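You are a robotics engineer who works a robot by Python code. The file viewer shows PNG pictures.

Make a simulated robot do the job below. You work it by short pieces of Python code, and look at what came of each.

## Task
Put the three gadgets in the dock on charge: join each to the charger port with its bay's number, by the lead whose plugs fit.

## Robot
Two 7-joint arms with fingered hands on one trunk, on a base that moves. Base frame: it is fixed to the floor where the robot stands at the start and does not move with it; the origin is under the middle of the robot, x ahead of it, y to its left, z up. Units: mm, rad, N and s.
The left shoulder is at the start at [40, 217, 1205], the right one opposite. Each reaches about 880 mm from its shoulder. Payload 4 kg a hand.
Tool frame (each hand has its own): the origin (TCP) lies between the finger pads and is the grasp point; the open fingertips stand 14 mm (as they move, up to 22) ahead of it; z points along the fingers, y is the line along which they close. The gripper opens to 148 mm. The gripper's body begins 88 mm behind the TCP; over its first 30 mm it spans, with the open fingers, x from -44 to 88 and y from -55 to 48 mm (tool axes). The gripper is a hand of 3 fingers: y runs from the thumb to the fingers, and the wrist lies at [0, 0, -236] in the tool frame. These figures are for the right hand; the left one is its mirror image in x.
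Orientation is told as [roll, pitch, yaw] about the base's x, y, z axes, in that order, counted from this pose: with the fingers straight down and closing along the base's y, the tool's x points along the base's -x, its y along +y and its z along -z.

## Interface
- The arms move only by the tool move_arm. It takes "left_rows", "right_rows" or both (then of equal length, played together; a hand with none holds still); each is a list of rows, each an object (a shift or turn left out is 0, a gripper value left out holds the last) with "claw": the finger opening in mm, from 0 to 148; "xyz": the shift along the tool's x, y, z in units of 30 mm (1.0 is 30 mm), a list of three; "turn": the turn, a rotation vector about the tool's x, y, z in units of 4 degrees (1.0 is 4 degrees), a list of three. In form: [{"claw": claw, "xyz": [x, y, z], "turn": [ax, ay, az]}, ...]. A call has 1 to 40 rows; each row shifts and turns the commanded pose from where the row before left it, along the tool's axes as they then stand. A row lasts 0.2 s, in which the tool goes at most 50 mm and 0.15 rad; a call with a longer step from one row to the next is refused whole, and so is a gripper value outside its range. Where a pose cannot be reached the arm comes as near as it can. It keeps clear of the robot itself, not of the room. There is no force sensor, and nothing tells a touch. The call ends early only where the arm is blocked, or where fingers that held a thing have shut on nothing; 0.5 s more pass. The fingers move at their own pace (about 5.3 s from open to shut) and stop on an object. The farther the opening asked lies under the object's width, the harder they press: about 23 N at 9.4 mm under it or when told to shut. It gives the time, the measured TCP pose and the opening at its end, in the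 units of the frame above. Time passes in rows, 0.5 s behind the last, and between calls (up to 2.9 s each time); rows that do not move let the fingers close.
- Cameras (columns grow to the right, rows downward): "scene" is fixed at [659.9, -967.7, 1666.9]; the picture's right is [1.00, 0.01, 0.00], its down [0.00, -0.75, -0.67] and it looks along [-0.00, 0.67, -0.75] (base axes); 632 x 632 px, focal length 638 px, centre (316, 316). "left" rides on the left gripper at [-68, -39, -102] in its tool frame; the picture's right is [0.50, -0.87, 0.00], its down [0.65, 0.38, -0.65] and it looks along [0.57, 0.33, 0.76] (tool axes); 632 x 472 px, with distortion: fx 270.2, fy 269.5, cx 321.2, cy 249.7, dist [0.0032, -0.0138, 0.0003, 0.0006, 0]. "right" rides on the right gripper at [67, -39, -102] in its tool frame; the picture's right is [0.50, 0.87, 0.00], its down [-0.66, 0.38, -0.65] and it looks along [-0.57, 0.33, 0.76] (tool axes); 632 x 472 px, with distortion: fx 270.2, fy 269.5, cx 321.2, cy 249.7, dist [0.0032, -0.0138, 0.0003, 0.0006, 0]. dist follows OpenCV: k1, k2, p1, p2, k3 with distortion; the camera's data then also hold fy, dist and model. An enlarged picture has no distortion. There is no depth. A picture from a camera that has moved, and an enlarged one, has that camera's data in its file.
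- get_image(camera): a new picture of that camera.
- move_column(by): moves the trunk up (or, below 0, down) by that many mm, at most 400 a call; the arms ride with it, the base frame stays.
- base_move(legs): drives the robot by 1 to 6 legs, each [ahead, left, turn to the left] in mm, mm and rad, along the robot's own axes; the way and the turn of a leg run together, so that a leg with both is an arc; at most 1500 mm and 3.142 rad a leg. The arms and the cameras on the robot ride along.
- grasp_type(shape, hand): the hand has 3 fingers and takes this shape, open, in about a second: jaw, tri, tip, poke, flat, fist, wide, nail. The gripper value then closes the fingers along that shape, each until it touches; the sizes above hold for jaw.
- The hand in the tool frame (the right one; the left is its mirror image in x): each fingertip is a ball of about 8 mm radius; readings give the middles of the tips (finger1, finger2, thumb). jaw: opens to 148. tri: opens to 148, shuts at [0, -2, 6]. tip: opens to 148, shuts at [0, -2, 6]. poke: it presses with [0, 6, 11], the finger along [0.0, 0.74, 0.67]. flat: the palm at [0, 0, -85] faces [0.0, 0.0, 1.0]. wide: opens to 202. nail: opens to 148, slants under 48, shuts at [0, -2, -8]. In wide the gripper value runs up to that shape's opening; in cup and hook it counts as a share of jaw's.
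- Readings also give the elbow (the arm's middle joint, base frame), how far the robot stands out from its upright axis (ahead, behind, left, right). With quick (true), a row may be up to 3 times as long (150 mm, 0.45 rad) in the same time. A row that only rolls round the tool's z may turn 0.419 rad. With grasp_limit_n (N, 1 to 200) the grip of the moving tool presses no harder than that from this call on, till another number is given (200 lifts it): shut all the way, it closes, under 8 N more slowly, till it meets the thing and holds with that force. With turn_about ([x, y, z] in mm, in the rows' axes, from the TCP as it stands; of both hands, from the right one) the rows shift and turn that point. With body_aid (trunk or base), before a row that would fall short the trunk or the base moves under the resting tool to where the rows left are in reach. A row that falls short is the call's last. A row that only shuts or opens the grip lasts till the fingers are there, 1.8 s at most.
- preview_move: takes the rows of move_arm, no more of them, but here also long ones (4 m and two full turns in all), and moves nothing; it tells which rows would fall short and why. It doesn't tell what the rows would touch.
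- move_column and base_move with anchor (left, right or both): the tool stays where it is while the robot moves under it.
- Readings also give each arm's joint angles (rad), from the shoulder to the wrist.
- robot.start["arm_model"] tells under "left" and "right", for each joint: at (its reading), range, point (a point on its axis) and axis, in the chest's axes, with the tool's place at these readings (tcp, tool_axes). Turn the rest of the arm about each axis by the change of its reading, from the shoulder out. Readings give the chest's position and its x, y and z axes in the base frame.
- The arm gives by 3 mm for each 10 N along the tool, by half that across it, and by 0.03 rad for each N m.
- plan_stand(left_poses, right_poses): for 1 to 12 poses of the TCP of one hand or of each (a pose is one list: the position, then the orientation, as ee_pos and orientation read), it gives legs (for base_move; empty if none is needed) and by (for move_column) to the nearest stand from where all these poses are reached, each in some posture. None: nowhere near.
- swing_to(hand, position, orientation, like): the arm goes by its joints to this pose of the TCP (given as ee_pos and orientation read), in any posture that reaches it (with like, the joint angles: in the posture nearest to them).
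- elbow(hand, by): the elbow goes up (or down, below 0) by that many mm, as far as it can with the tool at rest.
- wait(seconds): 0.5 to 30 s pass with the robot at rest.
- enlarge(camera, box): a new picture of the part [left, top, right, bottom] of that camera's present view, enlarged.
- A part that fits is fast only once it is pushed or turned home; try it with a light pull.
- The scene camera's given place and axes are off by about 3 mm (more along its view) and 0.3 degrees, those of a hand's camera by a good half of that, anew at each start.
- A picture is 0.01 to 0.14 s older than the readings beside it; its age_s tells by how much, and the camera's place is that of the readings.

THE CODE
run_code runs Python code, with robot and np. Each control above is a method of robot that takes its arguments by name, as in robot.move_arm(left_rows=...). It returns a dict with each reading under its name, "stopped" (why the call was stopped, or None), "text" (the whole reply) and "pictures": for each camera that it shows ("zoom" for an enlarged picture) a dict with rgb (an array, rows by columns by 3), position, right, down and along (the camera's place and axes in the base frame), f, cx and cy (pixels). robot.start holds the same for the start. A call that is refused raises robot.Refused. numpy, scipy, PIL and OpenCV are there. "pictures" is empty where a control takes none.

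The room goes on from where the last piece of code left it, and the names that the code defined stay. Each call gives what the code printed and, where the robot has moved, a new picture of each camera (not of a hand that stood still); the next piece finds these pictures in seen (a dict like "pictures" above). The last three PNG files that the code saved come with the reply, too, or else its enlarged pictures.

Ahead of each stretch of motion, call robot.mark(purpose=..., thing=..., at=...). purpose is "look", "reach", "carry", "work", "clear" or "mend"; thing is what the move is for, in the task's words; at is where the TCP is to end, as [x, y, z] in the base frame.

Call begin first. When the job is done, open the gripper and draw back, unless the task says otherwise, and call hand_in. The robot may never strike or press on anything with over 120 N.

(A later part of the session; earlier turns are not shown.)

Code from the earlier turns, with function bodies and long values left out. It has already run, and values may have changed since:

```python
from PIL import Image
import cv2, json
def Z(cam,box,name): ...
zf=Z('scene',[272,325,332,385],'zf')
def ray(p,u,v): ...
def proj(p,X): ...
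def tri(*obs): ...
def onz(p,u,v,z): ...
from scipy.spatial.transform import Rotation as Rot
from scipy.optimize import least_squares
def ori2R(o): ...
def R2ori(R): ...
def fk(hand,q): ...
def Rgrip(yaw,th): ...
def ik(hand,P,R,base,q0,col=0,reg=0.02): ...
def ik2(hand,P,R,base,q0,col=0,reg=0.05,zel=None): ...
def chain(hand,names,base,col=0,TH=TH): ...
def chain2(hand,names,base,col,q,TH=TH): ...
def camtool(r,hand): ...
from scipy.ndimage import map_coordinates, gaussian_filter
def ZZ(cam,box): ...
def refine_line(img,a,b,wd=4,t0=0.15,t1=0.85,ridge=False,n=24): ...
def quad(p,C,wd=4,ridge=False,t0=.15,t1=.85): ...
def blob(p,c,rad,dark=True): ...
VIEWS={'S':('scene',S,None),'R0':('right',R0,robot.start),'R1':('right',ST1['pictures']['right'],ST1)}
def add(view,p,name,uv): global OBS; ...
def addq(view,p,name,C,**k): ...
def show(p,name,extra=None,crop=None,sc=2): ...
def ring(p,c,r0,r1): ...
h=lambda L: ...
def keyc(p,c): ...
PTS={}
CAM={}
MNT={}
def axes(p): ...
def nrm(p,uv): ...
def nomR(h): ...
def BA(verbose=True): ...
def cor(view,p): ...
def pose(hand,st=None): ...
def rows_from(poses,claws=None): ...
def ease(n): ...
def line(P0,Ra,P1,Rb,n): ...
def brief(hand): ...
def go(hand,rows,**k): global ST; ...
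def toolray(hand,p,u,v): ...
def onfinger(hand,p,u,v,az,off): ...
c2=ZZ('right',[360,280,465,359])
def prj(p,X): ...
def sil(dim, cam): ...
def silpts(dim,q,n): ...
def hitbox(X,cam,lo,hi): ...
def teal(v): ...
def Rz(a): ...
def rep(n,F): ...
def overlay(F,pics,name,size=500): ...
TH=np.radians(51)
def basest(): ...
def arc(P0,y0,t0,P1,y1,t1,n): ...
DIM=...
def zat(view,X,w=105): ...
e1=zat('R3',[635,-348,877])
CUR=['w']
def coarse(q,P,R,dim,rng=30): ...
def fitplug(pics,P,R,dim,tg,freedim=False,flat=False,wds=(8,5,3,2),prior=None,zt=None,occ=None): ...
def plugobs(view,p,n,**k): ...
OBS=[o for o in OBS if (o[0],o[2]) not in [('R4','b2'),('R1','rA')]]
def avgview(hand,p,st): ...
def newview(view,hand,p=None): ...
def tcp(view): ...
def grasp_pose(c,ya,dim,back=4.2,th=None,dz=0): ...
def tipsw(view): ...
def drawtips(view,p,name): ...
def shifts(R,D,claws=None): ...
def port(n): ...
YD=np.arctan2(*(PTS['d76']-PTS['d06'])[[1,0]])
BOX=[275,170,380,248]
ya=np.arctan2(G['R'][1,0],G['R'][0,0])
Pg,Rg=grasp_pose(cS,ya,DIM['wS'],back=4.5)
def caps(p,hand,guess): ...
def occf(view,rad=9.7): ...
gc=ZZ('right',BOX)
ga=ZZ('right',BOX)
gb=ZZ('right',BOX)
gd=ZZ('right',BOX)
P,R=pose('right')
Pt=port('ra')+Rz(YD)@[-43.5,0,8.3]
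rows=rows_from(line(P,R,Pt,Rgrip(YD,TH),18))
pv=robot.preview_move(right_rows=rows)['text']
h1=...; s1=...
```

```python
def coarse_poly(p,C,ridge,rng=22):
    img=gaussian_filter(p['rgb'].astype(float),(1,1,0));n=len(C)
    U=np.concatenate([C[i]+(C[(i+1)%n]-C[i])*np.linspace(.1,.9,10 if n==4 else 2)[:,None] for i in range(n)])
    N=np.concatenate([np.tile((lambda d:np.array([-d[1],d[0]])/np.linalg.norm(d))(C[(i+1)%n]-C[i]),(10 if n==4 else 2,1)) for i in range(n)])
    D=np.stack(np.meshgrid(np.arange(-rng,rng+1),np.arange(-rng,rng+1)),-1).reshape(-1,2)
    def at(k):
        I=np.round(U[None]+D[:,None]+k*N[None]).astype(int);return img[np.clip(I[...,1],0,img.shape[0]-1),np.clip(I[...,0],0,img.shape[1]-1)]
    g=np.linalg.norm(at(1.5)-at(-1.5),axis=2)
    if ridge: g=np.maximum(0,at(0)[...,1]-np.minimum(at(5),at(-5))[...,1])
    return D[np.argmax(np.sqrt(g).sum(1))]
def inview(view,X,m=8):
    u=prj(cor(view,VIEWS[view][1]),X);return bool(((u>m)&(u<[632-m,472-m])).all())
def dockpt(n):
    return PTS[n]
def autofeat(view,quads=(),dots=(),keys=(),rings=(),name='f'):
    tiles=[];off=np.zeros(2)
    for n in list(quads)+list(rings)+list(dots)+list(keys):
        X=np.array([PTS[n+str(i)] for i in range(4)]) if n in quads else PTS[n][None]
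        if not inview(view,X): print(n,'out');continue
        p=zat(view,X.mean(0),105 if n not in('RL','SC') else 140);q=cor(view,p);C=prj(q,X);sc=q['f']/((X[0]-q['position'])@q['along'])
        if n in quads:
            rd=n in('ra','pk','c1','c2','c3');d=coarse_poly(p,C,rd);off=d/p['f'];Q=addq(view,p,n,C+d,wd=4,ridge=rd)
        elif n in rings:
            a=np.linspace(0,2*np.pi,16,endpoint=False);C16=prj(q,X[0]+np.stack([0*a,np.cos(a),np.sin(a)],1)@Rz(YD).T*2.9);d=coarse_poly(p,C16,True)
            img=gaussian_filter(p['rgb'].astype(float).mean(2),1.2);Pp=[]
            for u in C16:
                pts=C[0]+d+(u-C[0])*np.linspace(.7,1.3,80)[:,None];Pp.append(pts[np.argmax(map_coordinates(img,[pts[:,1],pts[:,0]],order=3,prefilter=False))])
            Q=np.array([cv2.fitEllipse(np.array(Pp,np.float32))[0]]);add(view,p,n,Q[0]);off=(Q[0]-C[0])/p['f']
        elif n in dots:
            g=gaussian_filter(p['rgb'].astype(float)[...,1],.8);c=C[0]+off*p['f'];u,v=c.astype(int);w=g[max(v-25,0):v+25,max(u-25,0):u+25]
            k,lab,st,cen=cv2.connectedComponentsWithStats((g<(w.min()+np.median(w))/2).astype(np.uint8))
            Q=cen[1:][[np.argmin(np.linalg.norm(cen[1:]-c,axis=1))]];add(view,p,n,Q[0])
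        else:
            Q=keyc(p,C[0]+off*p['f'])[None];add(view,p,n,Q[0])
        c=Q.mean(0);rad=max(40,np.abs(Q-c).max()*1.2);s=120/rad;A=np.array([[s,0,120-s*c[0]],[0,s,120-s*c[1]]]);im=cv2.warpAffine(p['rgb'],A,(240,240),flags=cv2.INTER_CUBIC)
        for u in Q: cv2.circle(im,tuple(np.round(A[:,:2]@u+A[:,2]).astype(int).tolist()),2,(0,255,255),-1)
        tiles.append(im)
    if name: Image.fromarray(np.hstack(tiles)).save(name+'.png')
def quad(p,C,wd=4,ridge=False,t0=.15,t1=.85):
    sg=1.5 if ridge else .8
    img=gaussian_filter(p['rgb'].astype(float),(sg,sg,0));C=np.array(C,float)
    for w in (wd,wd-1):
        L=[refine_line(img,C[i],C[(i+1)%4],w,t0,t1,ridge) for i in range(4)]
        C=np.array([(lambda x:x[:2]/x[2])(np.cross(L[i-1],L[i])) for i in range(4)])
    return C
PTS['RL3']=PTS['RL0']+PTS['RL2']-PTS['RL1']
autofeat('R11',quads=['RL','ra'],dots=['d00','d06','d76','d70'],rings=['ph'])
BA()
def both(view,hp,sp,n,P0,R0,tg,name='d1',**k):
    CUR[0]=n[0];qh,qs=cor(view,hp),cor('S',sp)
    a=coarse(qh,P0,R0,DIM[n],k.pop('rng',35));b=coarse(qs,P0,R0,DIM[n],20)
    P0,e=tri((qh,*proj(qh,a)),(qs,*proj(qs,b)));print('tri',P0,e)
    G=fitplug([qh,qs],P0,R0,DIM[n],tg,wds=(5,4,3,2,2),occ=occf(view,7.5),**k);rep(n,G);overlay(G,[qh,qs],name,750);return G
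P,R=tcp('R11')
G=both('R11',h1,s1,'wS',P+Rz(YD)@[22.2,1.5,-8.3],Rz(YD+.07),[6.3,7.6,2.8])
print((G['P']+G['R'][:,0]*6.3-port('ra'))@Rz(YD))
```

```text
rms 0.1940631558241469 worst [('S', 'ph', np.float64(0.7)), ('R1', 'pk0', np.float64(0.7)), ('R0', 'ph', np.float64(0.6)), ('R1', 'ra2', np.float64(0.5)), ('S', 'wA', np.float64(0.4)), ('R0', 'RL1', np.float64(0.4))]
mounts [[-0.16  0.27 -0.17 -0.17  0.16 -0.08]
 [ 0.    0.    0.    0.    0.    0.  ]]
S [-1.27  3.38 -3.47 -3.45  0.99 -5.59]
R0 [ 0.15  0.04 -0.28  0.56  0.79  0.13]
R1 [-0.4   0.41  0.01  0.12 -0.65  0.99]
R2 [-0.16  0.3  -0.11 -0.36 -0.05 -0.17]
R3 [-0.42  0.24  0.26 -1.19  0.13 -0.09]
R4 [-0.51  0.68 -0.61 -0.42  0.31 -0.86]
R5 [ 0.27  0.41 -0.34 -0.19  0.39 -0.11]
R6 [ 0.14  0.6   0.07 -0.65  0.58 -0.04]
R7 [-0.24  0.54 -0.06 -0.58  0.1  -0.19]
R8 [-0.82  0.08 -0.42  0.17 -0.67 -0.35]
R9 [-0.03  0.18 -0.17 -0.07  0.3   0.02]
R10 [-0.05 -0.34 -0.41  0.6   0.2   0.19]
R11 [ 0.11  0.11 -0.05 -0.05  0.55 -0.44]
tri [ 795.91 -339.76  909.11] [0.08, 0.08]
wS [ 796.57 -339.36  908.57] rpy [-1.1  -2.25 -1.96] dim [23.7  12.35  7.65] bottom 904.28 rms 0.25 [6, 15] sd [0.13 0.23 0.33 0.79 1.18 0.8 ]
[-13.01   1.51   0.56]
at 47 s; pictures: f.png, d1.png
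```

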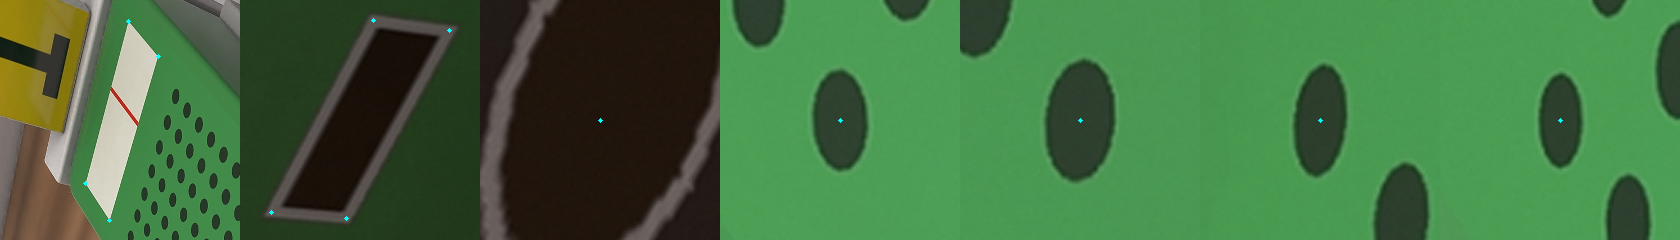

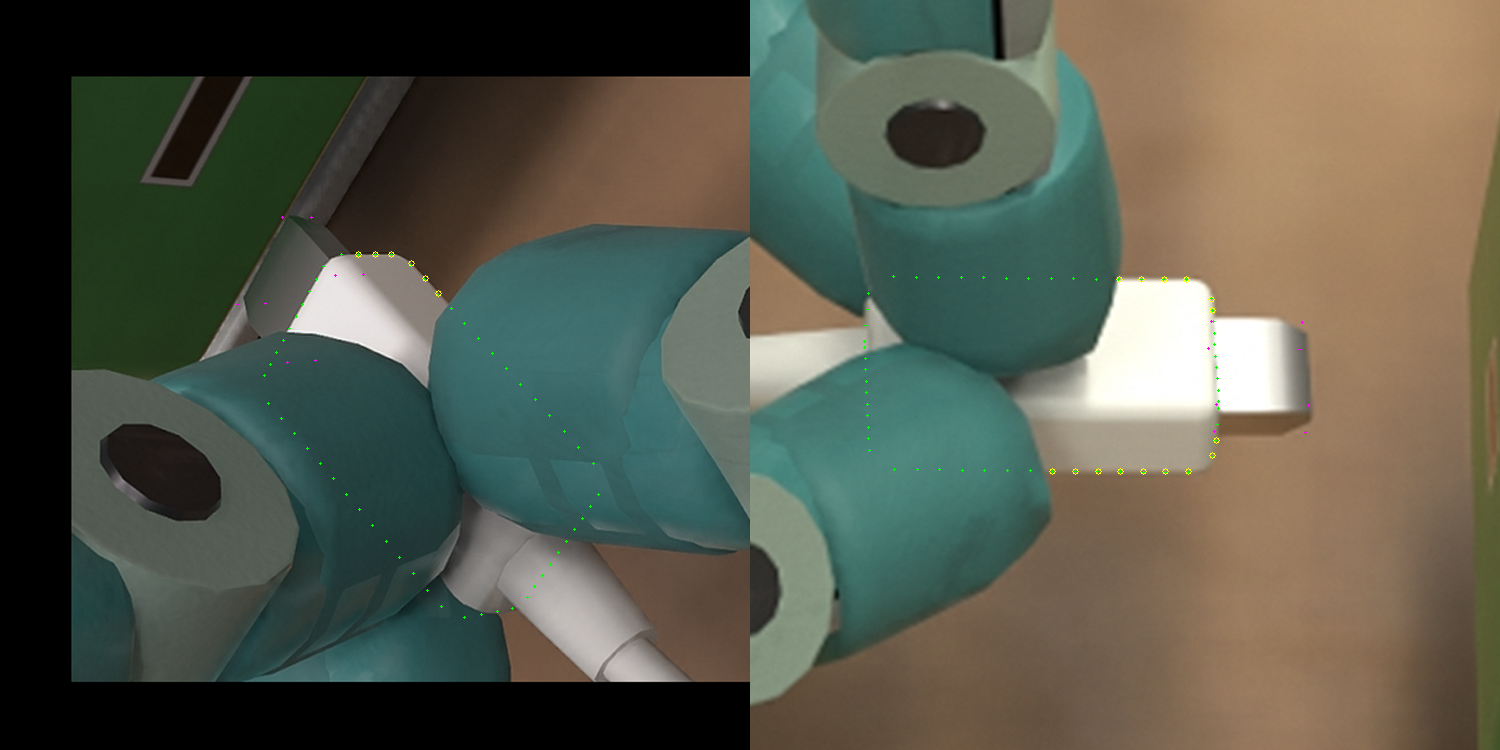

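```python
def hitbox(X,cam,lo,hi):
    d=cam-X;d=d/np.linalg.norm(d)+1e-9;t1=(np.array(lo)-X)/d;t2=(np.array(hi)-X)/d
    return max(0,np.minimum(t1,t2).max())<np.maximum(t1,t2).min()
def onaxis(q,uv,P,R):
    o,d=ray(q,uv[0]+.5,uv[1]+.5);a=R[:,0];t=np.linalg.lstsq(np.stack([d,-a],1),P-o,rcond=None)[0];return R.T@(o+d*t[0]-P)
p5=[o[1] for o in OBS if o[0]=='R5' and o[2]=='wS'][0];R5=Rz(np.radians(108.4));P5=PTS['wS']+R5[:,0]*11.85
print(onaxis(cor('R5',p5),(454.5,419),P5,R5),onaxis(cor('R5',p5),(478,401),P5,R5),onaxis(cor('R5',p5),(357,356),P5,R5),onaxis(cor('S',zf),(511,366),P5,R5))
CUR[0]='w'
pics=[cor('S',zf),cor('R2',c2),cor('R3',e1),cor('R5',p5)]
for RHO in(1.0,1.2,1.5):
    F=fitplug(pics,P5,R5,DIM['wS'],[6.3,7.6,2.8],True,wds=(2,2));rep(str(RHO),F)
RHO=1.2
def onplane(q,uv,P,R,ax,val):
    o,d=ray(q,uv[0]+.5,uv[1]+.5);o=R.T@(o-P);d=R.T@d;return o+d*(val-o[ax])/d[ax]
def crop(p,c,rad,size=700,grid=10):
    s=size/2/rad;A=np.array([[s,0,size/2-s*c[0]],[0,s,size/2-s*c[1]]]);im=cv2.warpAffine(p['rgb'],A,(size,size),flags=cv2.INTER_CUBIC)
    for k in range(int((c[0]-rad)//grid+1)*grid,int(c[0]+rad),grid):
        x=int(s*k+A[0,2]);cv2.line(im,(x,0),(x,6),(0,255,255));cv2.putText(im,str(k),(x-10,18),0,.33,(0,255,255))
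        for j in range(int((c[1]-rad)//grid+1)*grid,int(c[1]+rad),grid): cv2.circle(im,(x,int(s*j+A[1,2])),0,(0,255,255))
    for k in range(int((c[1]-rad)//grid+1)*grid,int(c[1]+rad),grid):
        y=int(s*k+A[1,2]);cv2.line(im,(0,y),(6,y),(0,255,255));cv2.putText(im,str(k),(8,y+3),0,.33,(0,255,255))
    return im
Image.fromarray(np.hstack([crop(p5,(215,115),65),crop(c2,(170,218),28)])).save('d1.png')
```

```text
[-33.27  -0.08  -0.05] [-33.3   -2.2   -1.24] [-23.59   2.56   1.59] [-33.46  -0.02   0.01]
1.0 [ 653.28 -329.25  875.11] rpy [  0.6   -0.11 108.49] dim [23.72 12.3   7.62] bottom 871.28 rms 0.2 [48, 44, 47, 34] sd [0.04 0.05 0.09 0.15 0.23 0.06]
1.2 [ 653.26 -329.2   875.12] rpy [  0.32  -0.14 108.49] dim [23.83 12.4   7.73] bottom 871.23 rms 0.18 [48, 44, 47, 32] sd [0.04 0.05 0.09 0.15 0.24 0.06]
1.5 [ 653.24 -329.1   875.12] rpy [ -0.05  -0.05 108.43] dim [24.05 12.54  7.87] bottom 871.17 rms 0.18 [48, 45, 47, 32] sd [0.04 0.05 0.09 0.15 0.25 0.06]
at 47 s; pictures: d1.png
```

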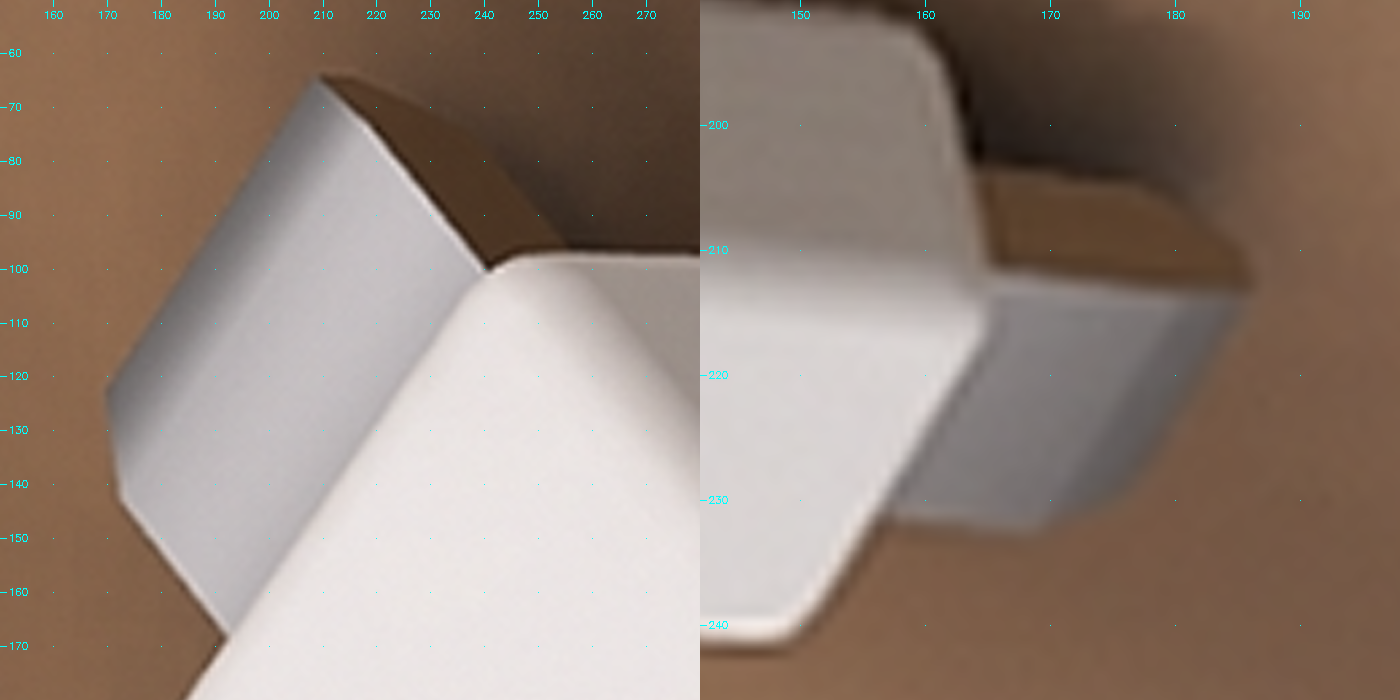

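```python
for n in('wS','b1','b2'): DIM[n]=[23.83,12.4,7.73]
def ptprior(L,w=1.0,extra=None):
    def f(P,R):
        e=[(prj(q,P+R@np.array(X,float))[0]-uv)*w for q,X,uv in L]
        if extra: e.append(extra(P,R))
        return np.concatenate(e)
    return f
pr=ptprior([(cor('R11',h1),[-33.4,0,0],(428,451.5)),(cor('S',s1),[-33.4,0,0],(66,297.5))],0.7)
G=both('R11',h1,s1,'wS',G['P'],G['R'],[6.5,8,3.1],prior=pr,rng=8);print(pr(G['P'],G['R']))
print((G['P']+G['R'][:,0]*6.5-port('ra'))@Rz(YD),(tipsw('R11')-G['P'])@G['R'])
YD=np.arctan2(*(PTS['RL2']-PTS['RL1']+PTS['d76']-PTS['d06']+PTS['d70']-PTS['d00'])[[1,0]]);print(np.degrees(YD))
print([(PTS['ra%d'%i]-port('ra'))@Rz(YD) for i in range(4)], prj(cor('S',s1),port('ra')))
Image.fromarray(np.hstack([crop(h1,(410,420),65),crop(s1,(80,298),40)])).save('d2.png')
```

```text
tri [ 796.05 -339.76  909.07] [0.02, 0.02]
wS [ 797.33 -338.68  907.75] rpy [-3.02 -2.17 -1.76] dim [23.83 12.4   7.73] bottom 903.43 rms 0.44 [13, 11] sd [0.22 0.19 0.23 0.62 0.28 0.18]
[ 0.73 -0.14  0.2  -1.22]
[-12.11   2.28  -0.26] [[-23.02 -12.99   4.67]
 [-22.06   9.69   5.29]
 [-17.97  -2.64  13.2 ]]
-4.577851064267305
[array([-0.01,  5.11,  2.2 ]), array([-0.03, -5.14,  2.21]), array([ 0.07, -5.09, -2.26]), array([-0.03,  5.12, -2.15])] [[422.18 314.88]]
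at 47 s; pictures: d1.png, d2.png
```

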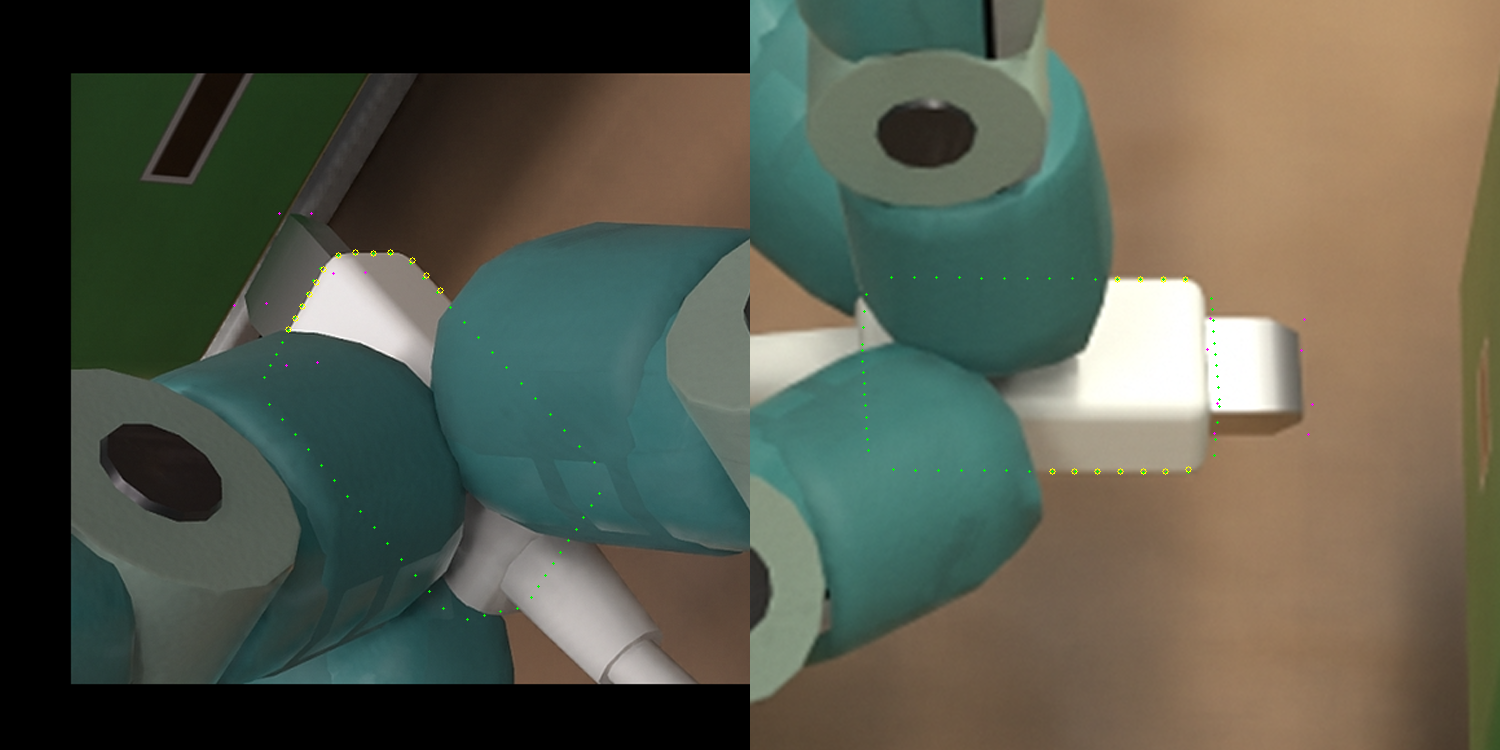

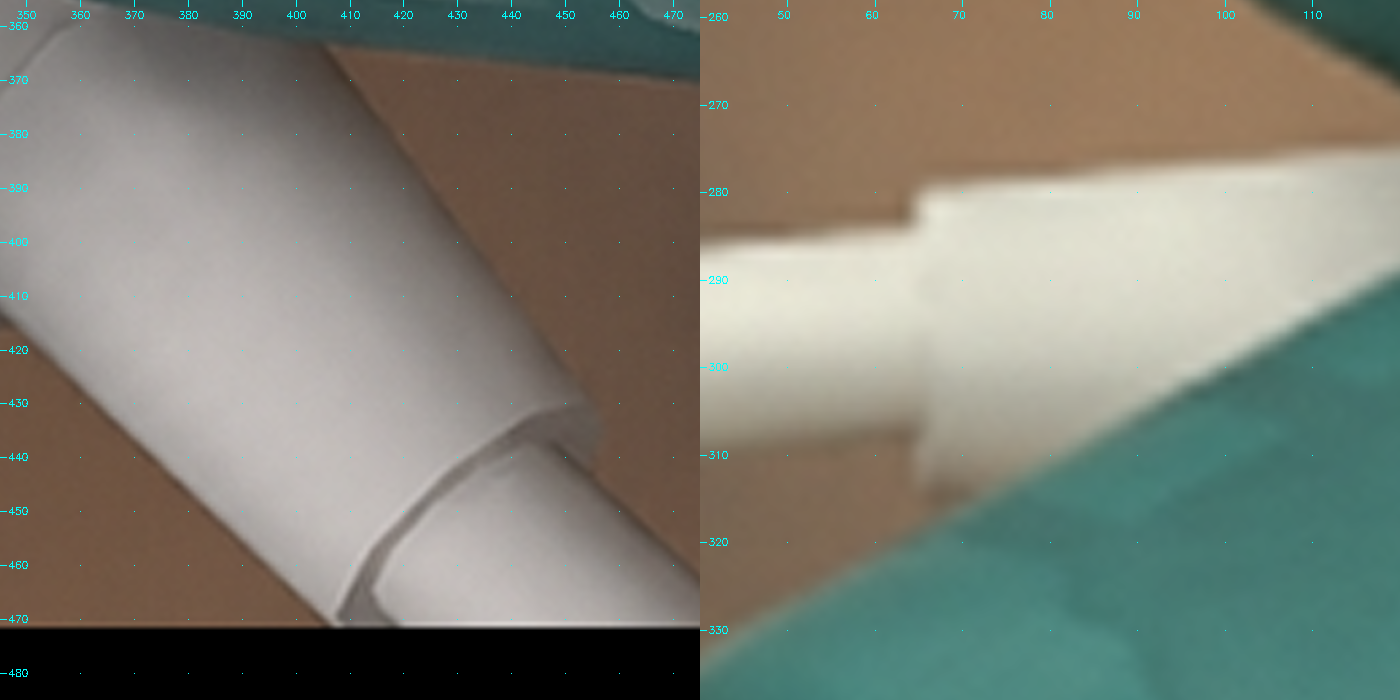

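```python
pr=ptprior([(cor('R11',h1),[-33.4,0,0],(431,452)),(cor('S',s1),[-33.4,0,0],(64.7,296.3))],0.5)
G=both('R11',h1,s1,'wS',G['P'],G['R'],[6.6,8,3.1],prior=pr,rng=8);print(pr(G['P'],G['R']))
print((G['P']+G['R'][:,0]*6.6-port('ra'))@Rz(YD),(tipsw('R11')-G['P'])@G['R'])
```

```text
tri [ 796.07 -339.73  908.99] [0.0, 0.0]
wS [ 796.64 -339.22  908.36] rpy [-2.37 -1.55 -1.47] dim [23.83 12.4   7.73] bottom 904.17 rms 0.31 [13, 16] sd [0.11 0.13 0.17 0.66 0.28 0.19]
[ 0.25  0.09 -1.15 -0.57]
[-12.64   1.73   0.29] [[-22.49 -12.22   3.97]
 [-21.41  10.46   4.34]
 [-17.47  -1.81  12.44]]
at 47 s; pictures: d1.png
```

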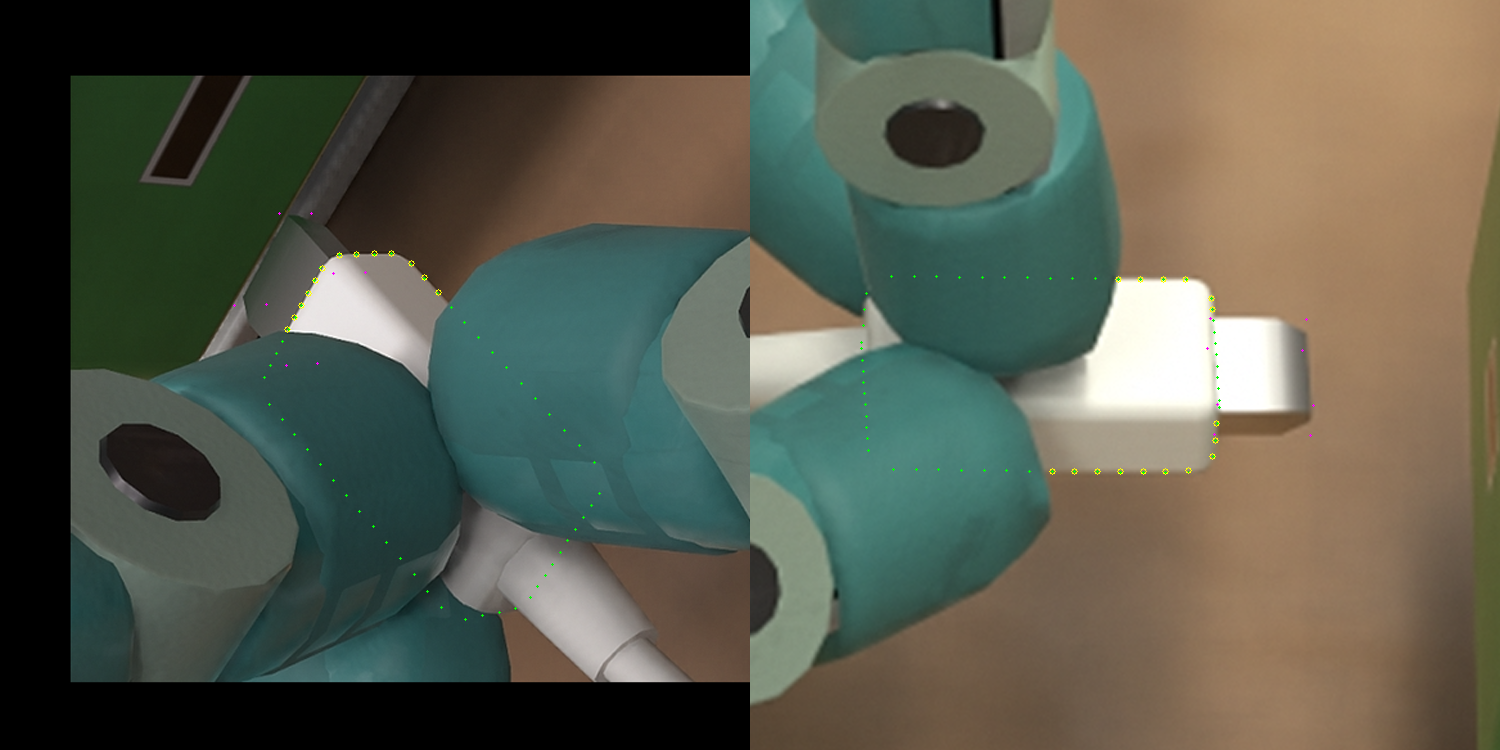

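```python
def aim(view,G,pn,gap,n=4,off=(0,0),rollk=0.7):
    P,R=tcp(view);Rd=Rz(YD);e=Rot.from_matrix(Rd.T@G['R']).as_euler('xyz');Rt=Rd@Rot.from_euler('x',e[0]*(1-rollk)).as_matrix()
    dR=Rt@G['R'].T;Pf=port(pn)+Rd@[-gap-G['tg'][0],off[0],off[1]]
    return rows_from(line(P,R,Pf+dR@(P-G['P']),dR@R,n))
def carry(G,v0,v1):
    (C0,A0),(C1,A1)=CAM[v0],CAM[v1];return C1+A1@A0.T@(G['P']-C0),A1@A0.T@G['R']
go('right',aim('R11',G,'ra',2.0))
BOX=[275,175,380,253]
newview('R12','right');h1=ZZ('right',BOX);s1=zat('S',port('ra')+[-15,0,0],60)
autofeat('R12',quads=['RL'],dots=['d00','d06','d76','d70'],rings=['ph'],name=None);BA(False)
G=both('R12',h1,s1,'wS',*carry(G,'R11','R12'),[6.6,8,3.1],rng=12)
print((G['P']+G['R'][:,0]*6.6-port('ra'))@Rz(YD))
Image.fromarray(np.hstack([crop(h1,(410,400),65),crop(s1,(150,310),40)])).save('d2.png')
```

```text
t 47.7 stop None pos [784.5, -339.3, 916.2] ori [-0.865, -0.025, 1.439] open 9.3 
 tips [[11.7, 3.2, 4.8], [-11.0, 3.7, 5.1], [0.7, -5.8, 3.0]] q [1.97, 0.414, -2.054, 1.614, -2.478, 1.25, 1.244] el [444.6, -539.6, 1147.4] chest [86.7, -199.4, 1024.6]
tri [ 806.82 -341.92  908.74] [0.04, 0.04]
wS [ 806.99 -341.74  908.9 ] rpy [ 0.96 -3.28 -5.82] dim [23.83 12.4   7.73] bottom 904.35 rms 0.37 [13, 23] sd [0.13 0.11 0.17 0.79 0.59 0.45]
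[-1.95 -0.45  1.65]
at 48 s; pictures: scene, right, d1.png, d2.png
```

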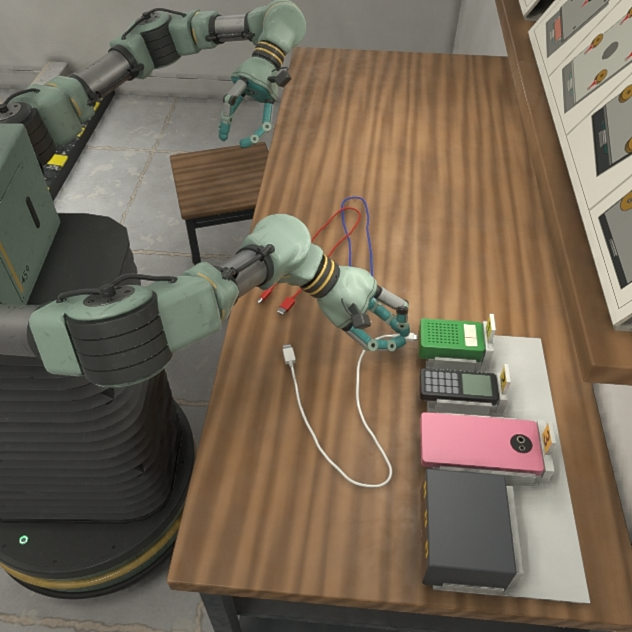

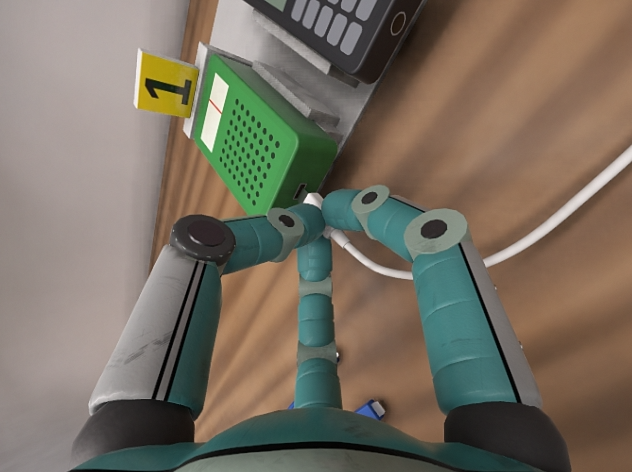

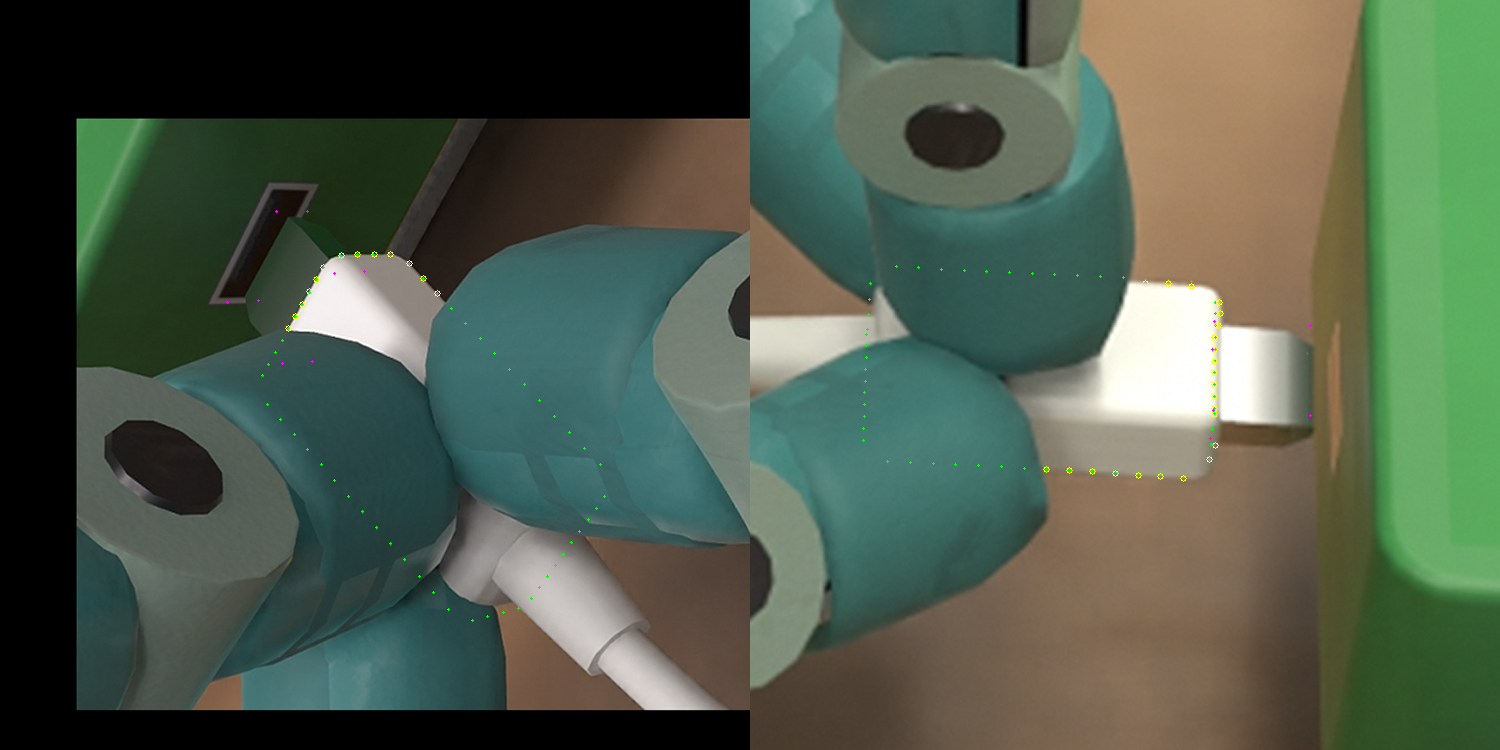

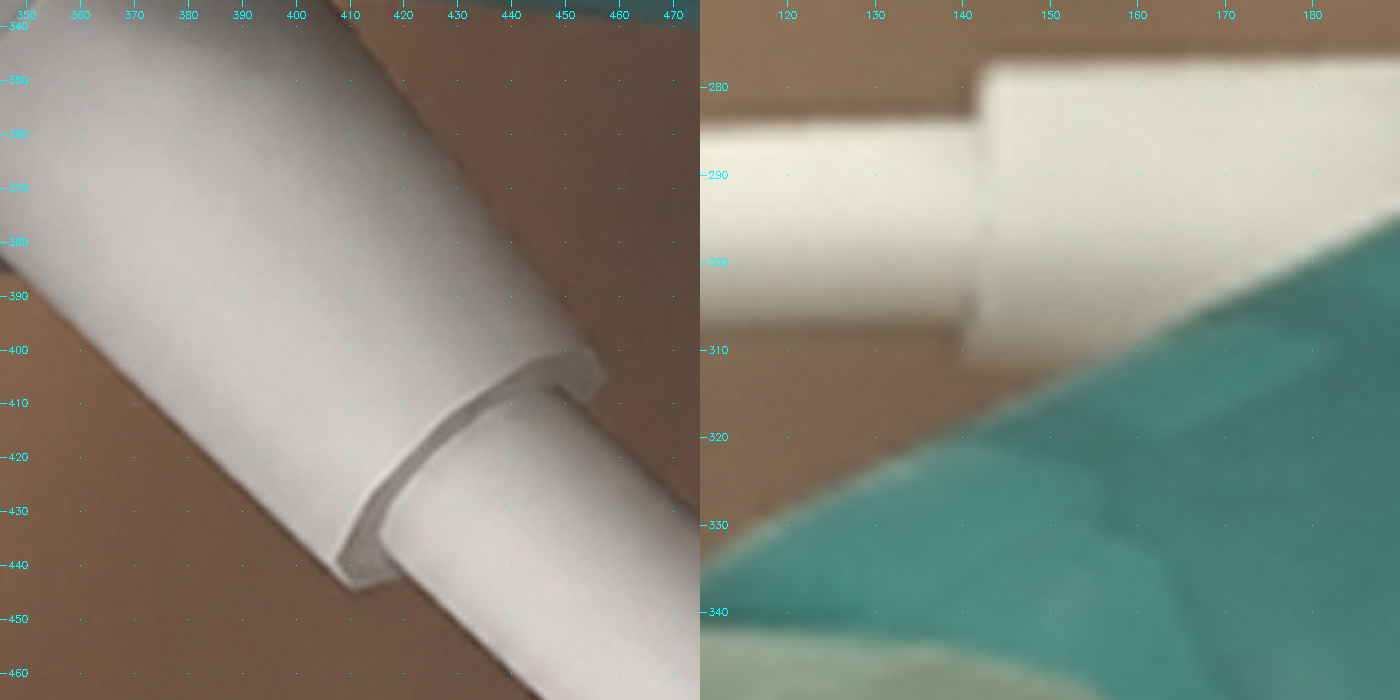

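```python
pr=ptprior([(cor('R12',h1),[-33.4,0,0],(431.3,422)),(cor('S',s1),[-33.4,0,0],(141,294.7))],0.5)
G=both('R12',h1,s1,'wS',G['P'],Rz(YD),[6.6,8,3.1],prior=pr,rng=8);print(pr(G['P'],G['R']))
print((G['P']+G['R'][:,0]*6.6-port('ra'))@Rz(YD))
print(prj(cor('R12',h1),np.array([PTS['ra%d'%i] for i in range(4)])))
for v in('R11','R12'):print(tcp(v)[0],R2ori(tcp(v)[1]))
G11=dict(P=np.array([796.64,-339.22,908.36]),R=Rot.from_euler('xyz',[-2.37,-1.55,-1.47],degrees=True).as_matrix())
a,b_=carry(G11,'R11','R12');print((a+b_[:,0]*6.6-port('ra'))@Rz(YD),Rot.from_matrix(b_).as_euler('xyz',degrees=True))
Image.fromarray(np.hstack([crop(h1,(165,110),75),crop(s1,(400,315),50)])).save('d2.png')
print(prj(cor('S',s1),np.array([PTS['ra%d'%i] for i in range(4)])))
```

```text
tri [ 806.91 -341.74  908.59] [0.1, 0.1]
wS [ 807.93 -340.89  907.34] rpy [-1.74  1.66 -3.35] dim [23.83 12.4   7.73] bottom 903.82 rms 0.39 [13, 15] sd [0.22 0.15 0.23 0.7  0.31 0.23]
[ 0.51 -0.16  0.3  -0.9 ]
[-1.08  0.76 -0.48]
[[110.26 146.52]
 [156.59  52.67]
 [192.41  53.75]
 [145.61 145.91]]
[ 772.51 -339.02  917.83] [-0.89 -0.    1.49]
[ 785.38 -339.03  916.78] [-0.87 -0.03  1.44]
[ 0.19  1.3  -0.86] [-0.82 -0.18 -4.69]
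[[423.13 278.69]
 [424.52 332.36]
 [421.26 351.58]
 [419.26 297.61]]
at 48 s; pictures: d1.png, d2.png
```

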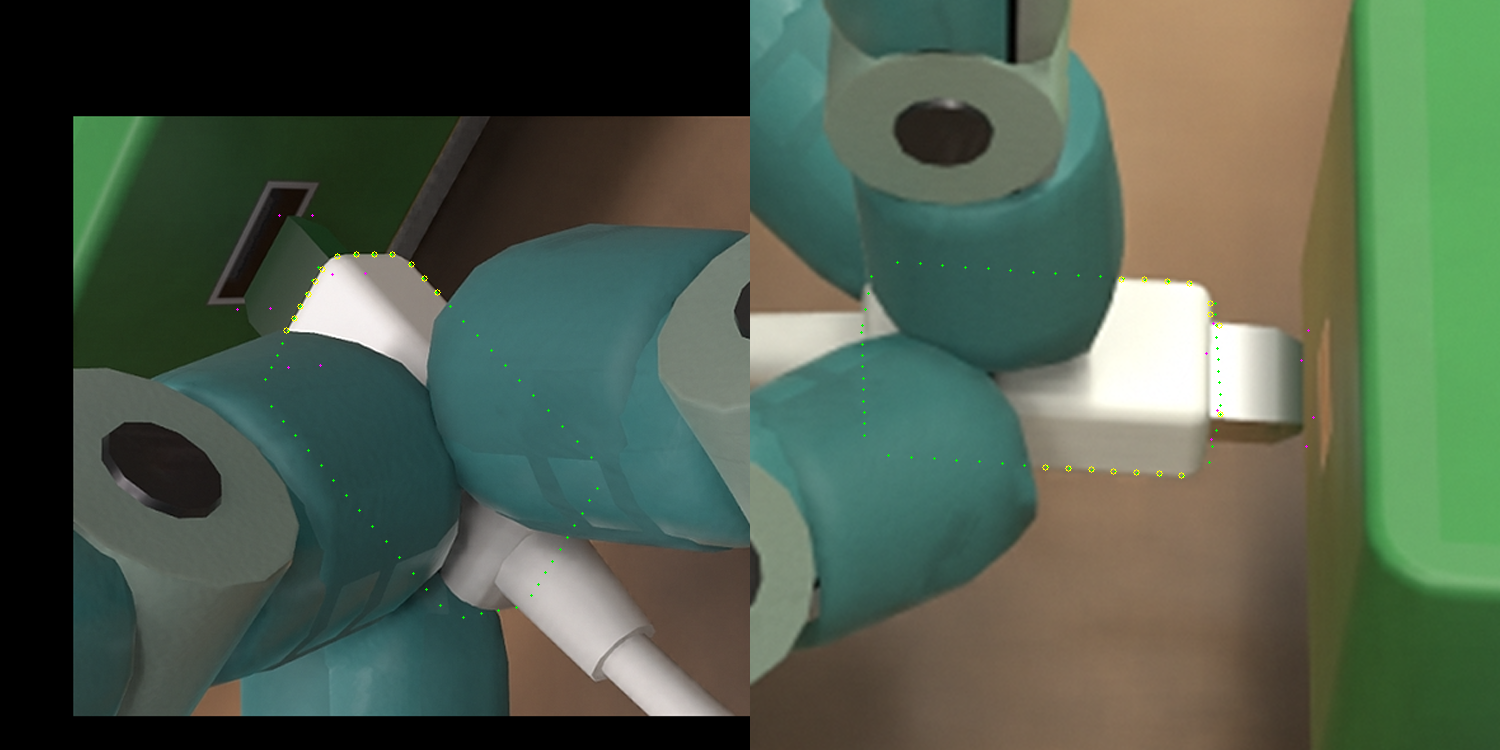

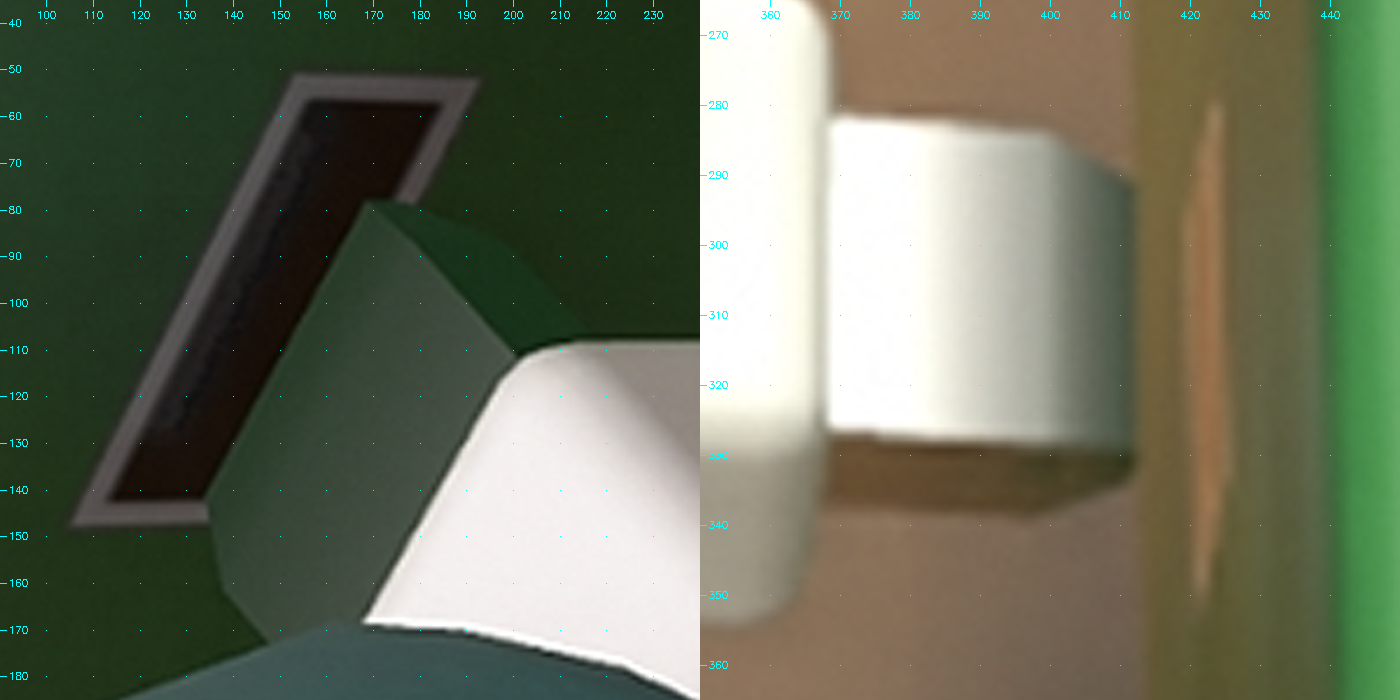

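```python
for i,u in[(0,(109.3,145.5)),(1,(155,53.6)),(2,(189.5,54.7))]: add('R12',h1,'ra%d'%i,u)
autofeat('R12',quads=['RL'],dots=['d00','d06','d76','d70'],rings=['ph'],keys=['k00'],name='f');BA()
def t2(view,hp,a,sp,b,pn):
    X,e=tri((cor(view,hp),a[0]+.5,a[1]+.5),(cor('S',sp),b[0]+.5,b[1]+.5));return (X-port(pn))@Rz(YD),e[0]
print(tcp('R12')[0])
for a,b in [((168.5,78.5),(412.3,330)),((134.5,143.5),(412.5,291.5)),((138,161),(399.5,284)),((431.3,422),(141,294.7))]: print(t2('R12',h1,a,s1,b,'ra'))
```

```text
rms 0.5465137281994289 worst [('R12', 'ph', np.float64(2.8)), ('R0', 'k00', np.float64(2.6)), ('S', 'k00', np.float64(2.4)), ('R2', 'k00', np.float64(2.4)), ('R1', 'k00', np.float64(1.6)), ('S', 'ph', np.float64(1.5))]
mounts [[ 0.08  0.08 -0.05 -0.15 -0.17  0.72]
 [ 0.    0.    0.    0.    0.    0.  ]]
S [-1.33  3.08 -4.01 -3.88  1.12 -4.55]
R0 [ 0.43 -0.14 -0.1   0.55  0.67  0.85]
R1 [-0.13  0.19  0.15  0.31 -0.95  1.75]
R2 [ 0.1   0.09  0.06  0.12 -0.21  0.63]
R3 [-0.26  0.17  0.45 -1.23 -0.39  0.81]
R4 [-0.21  0.46 -0.42 -0.42 -0.06 -0.02]
R5 [ 0.57  0.18 -0.16 -0.23  0.15  0.62]
R6 [ 0.45  0.41  0.21 -0.65  0.33  0.78]
R7 [ 0.05  0.34  0.15 -0.57 -0.21  0.69]
R8 [-0.52 -0.11 -0.28  0.19 -0.93  0.48]
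R9 [ 0.28 -0.01 -0.03 -0.07  0.06  0.84]
R10 [ 0.27 -0.53 -0.26  0.61 -0.04  1.01]
R11 [ 0.28  0.07 -0.2  -0.86  1.82  0.47]
R12 [-0.22 -0.09 -0.24  0.25 -2.43  0.5 ]
[ 785.15 -339.21  917.08]
(array([-1.59, -3.68,  0.91]), 0.04)
(array([-1.43,  3.67,  0.89]), 0.01)
(array([-3.46,  4.05,  1.84]), 0.05)
(array([-41.13,   0.17,   0.05]), 0.05)
at 48 s; pictures: f.png
```

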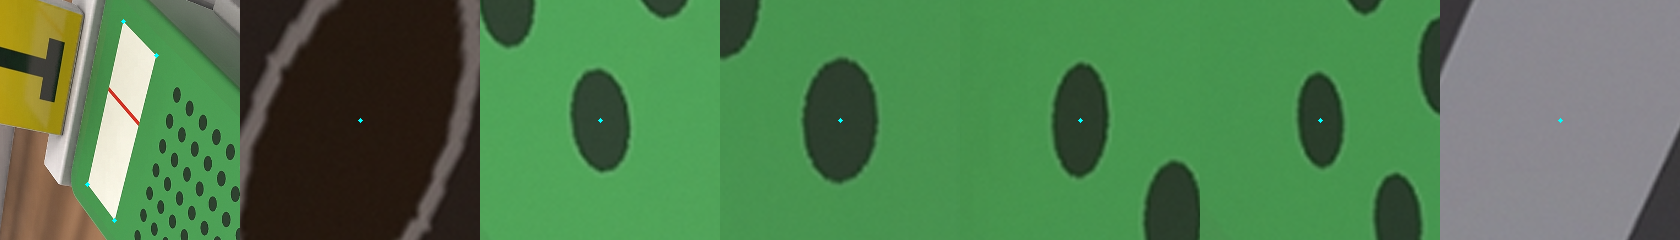

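```python
OBS=[o for o in OBS if (o[0],o[2])!=('R12','k00')];BA(False)
P,R=tcp('R12');UD=Rz(YD)
robot.mark(purpose='work',thing='white lead, small plug into the radio in bay 1',at=(P+UD@[8.5,0,0]).tolist())
go('right',shifts(R,[UD@[1.7,0,-.04]]*5))
newview('R13','right');h2=ZZ('right',BOX);s2=zat('S',port('ra')+[-15,0,0],60)
```

```text
t 49.3 stop None pos [790.4, -340.2, 918.6] ori [-0.862, -0.024, 1.441] open 10.0 
 tips [[11.7, 3.2, 4.8], [-12.7, 3.3, 5.3], [0.7, -5.8, 3.0]] q [1.969, 0.405, -2.065, 1.58, -2.454, 1.222, 1.234] el [445.5, -539.1, 1149.5] chest [85.7, -200.4, 1025.7]
at 49 s; pictures: scene, right, 138_zoom.png, 139_zoom.png
```

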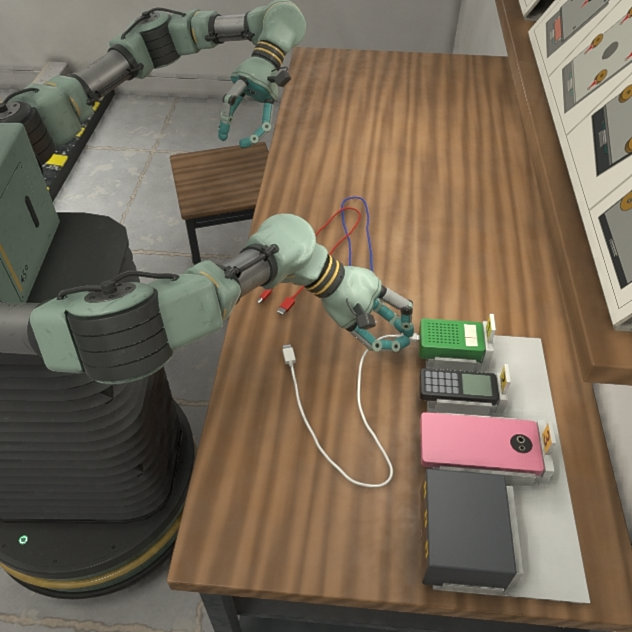

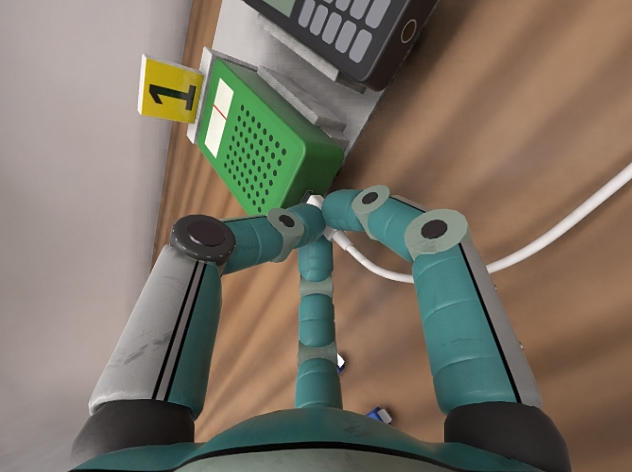

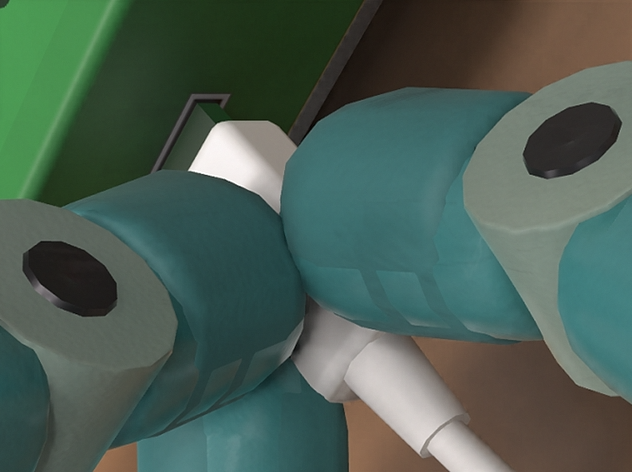

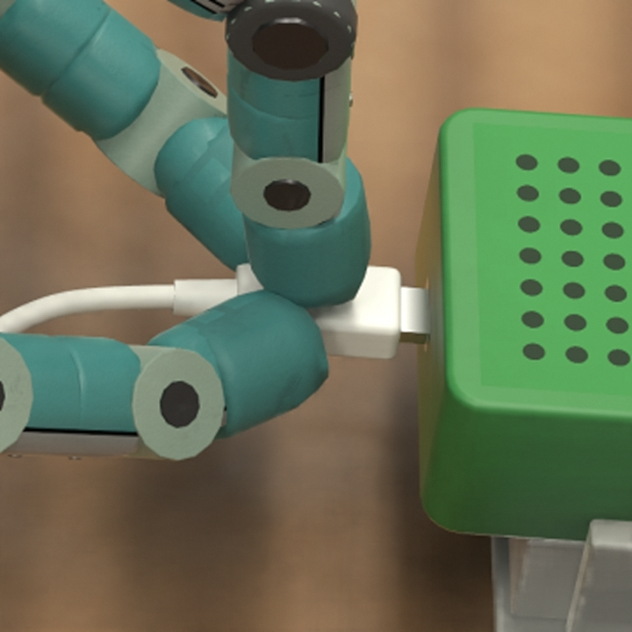

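```python
SH={}
def grp(n): return 'radio' if n[:2] in('RL','ra','d0','d7') else 'phone' if n[:2] in('SC','ph','k0','k4') else 'pink' if n[:2] in('pk','PK') else 'ch' if n[:2] in('L1','L2','L3','c1','c2','c3') else n
def now(n): return PTS[n]+SH.get(grp(n),0)
def port(n): return now('ph') if n=='ph' else np.mean([now(n+str(i)) for i in range(4)],0)
def locate(view):
    global OBS
    ob=[o for o in OBS if o[0]==view];OBS=[o for o in OBS if o[0]!=view]
    hd,p,_=VIEWS[view];m=MNT[hd];A0=axes(p);X=np.array([now(o[2]) for o in ob]);N=np.array([nrm(o[1],o[3]) for o in ob])
    def un(x): return p['position']+A0@x[:3],A0@Rot.from_rotvec(x[3:]/1000).as_matrix()
    def f(x):
        C,A=un(x);c=(X-C)@A;e=(c[:,:2]/c[:,2:]-N)*1620/.7
        return np.r_[(e/(1+(e/2)**2)**.35).ravel(),(x-m)/np.array([.5]*3+[1.2]*3)]
    s=least_squares(f,m);CAM[view]=un(s.x);print('locate',view,len(ob),'max',np.abs(s.fun[:-6]).max().round(1),s.x-m)
def sceneshift(a,b,box):
    l,t,r,bt=box;A=cv2.cvtColor(a['rgb'],cv2.COLOR_RGB2GRAY).astype(np.float32);B=cv2.cvtColor(b['rgb'],cv2.COLOR_RGB2GRAY).astype(np.float32)
    W=np.array([[1,0,l],[0,1,t]],np.float32);_,W=cv2.findTransformECC(A[t:bt,l:r].copy(),B,W,cv2.MOTION_TRANSLATION,(3,100,1e-6),None,5);return W[:,2]-[l,t]
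def gshift(a,b,box,z):
    d=sceneshift(a,b,box);c=np.array([(box[0]+box[2])/2,(box[1]+box[3])/2]);return onz(cor('S',b),*(c+d),z)-onz(cor('S',a),*c,z)
SH['radio']=gshift(s1,s2,(500,140,600,380),923);print(SH)
autofeat('R13',quads=['RL'],dots=['d06','d76','d70'],name=None);autofeat('R13',rings=['ph'],name=None);locate('R13')
print((tcp('R13')[0]-tcp('R12')[0])@UD)
print(t2('R13',h2,(445,436.5),s2,(174,296.5),'ra'))
Image.fromarray(np.hstack([crop(h2,(425,415),55),crop(s2,(180,300),40)])).save('d2.png')
```

```text
{'radio': array([ 0.49, -0.06,  0.  ])}
locate R13 8 max 1.2 [ 0.65  0.46  0.67 -0.24 -0.26  0.5 ]
[ 5.75 -0.74  1.02]
(array([-36.86,   0.25,  -0.09]), 0.03)
at 49 s; pictures: d2.png
```

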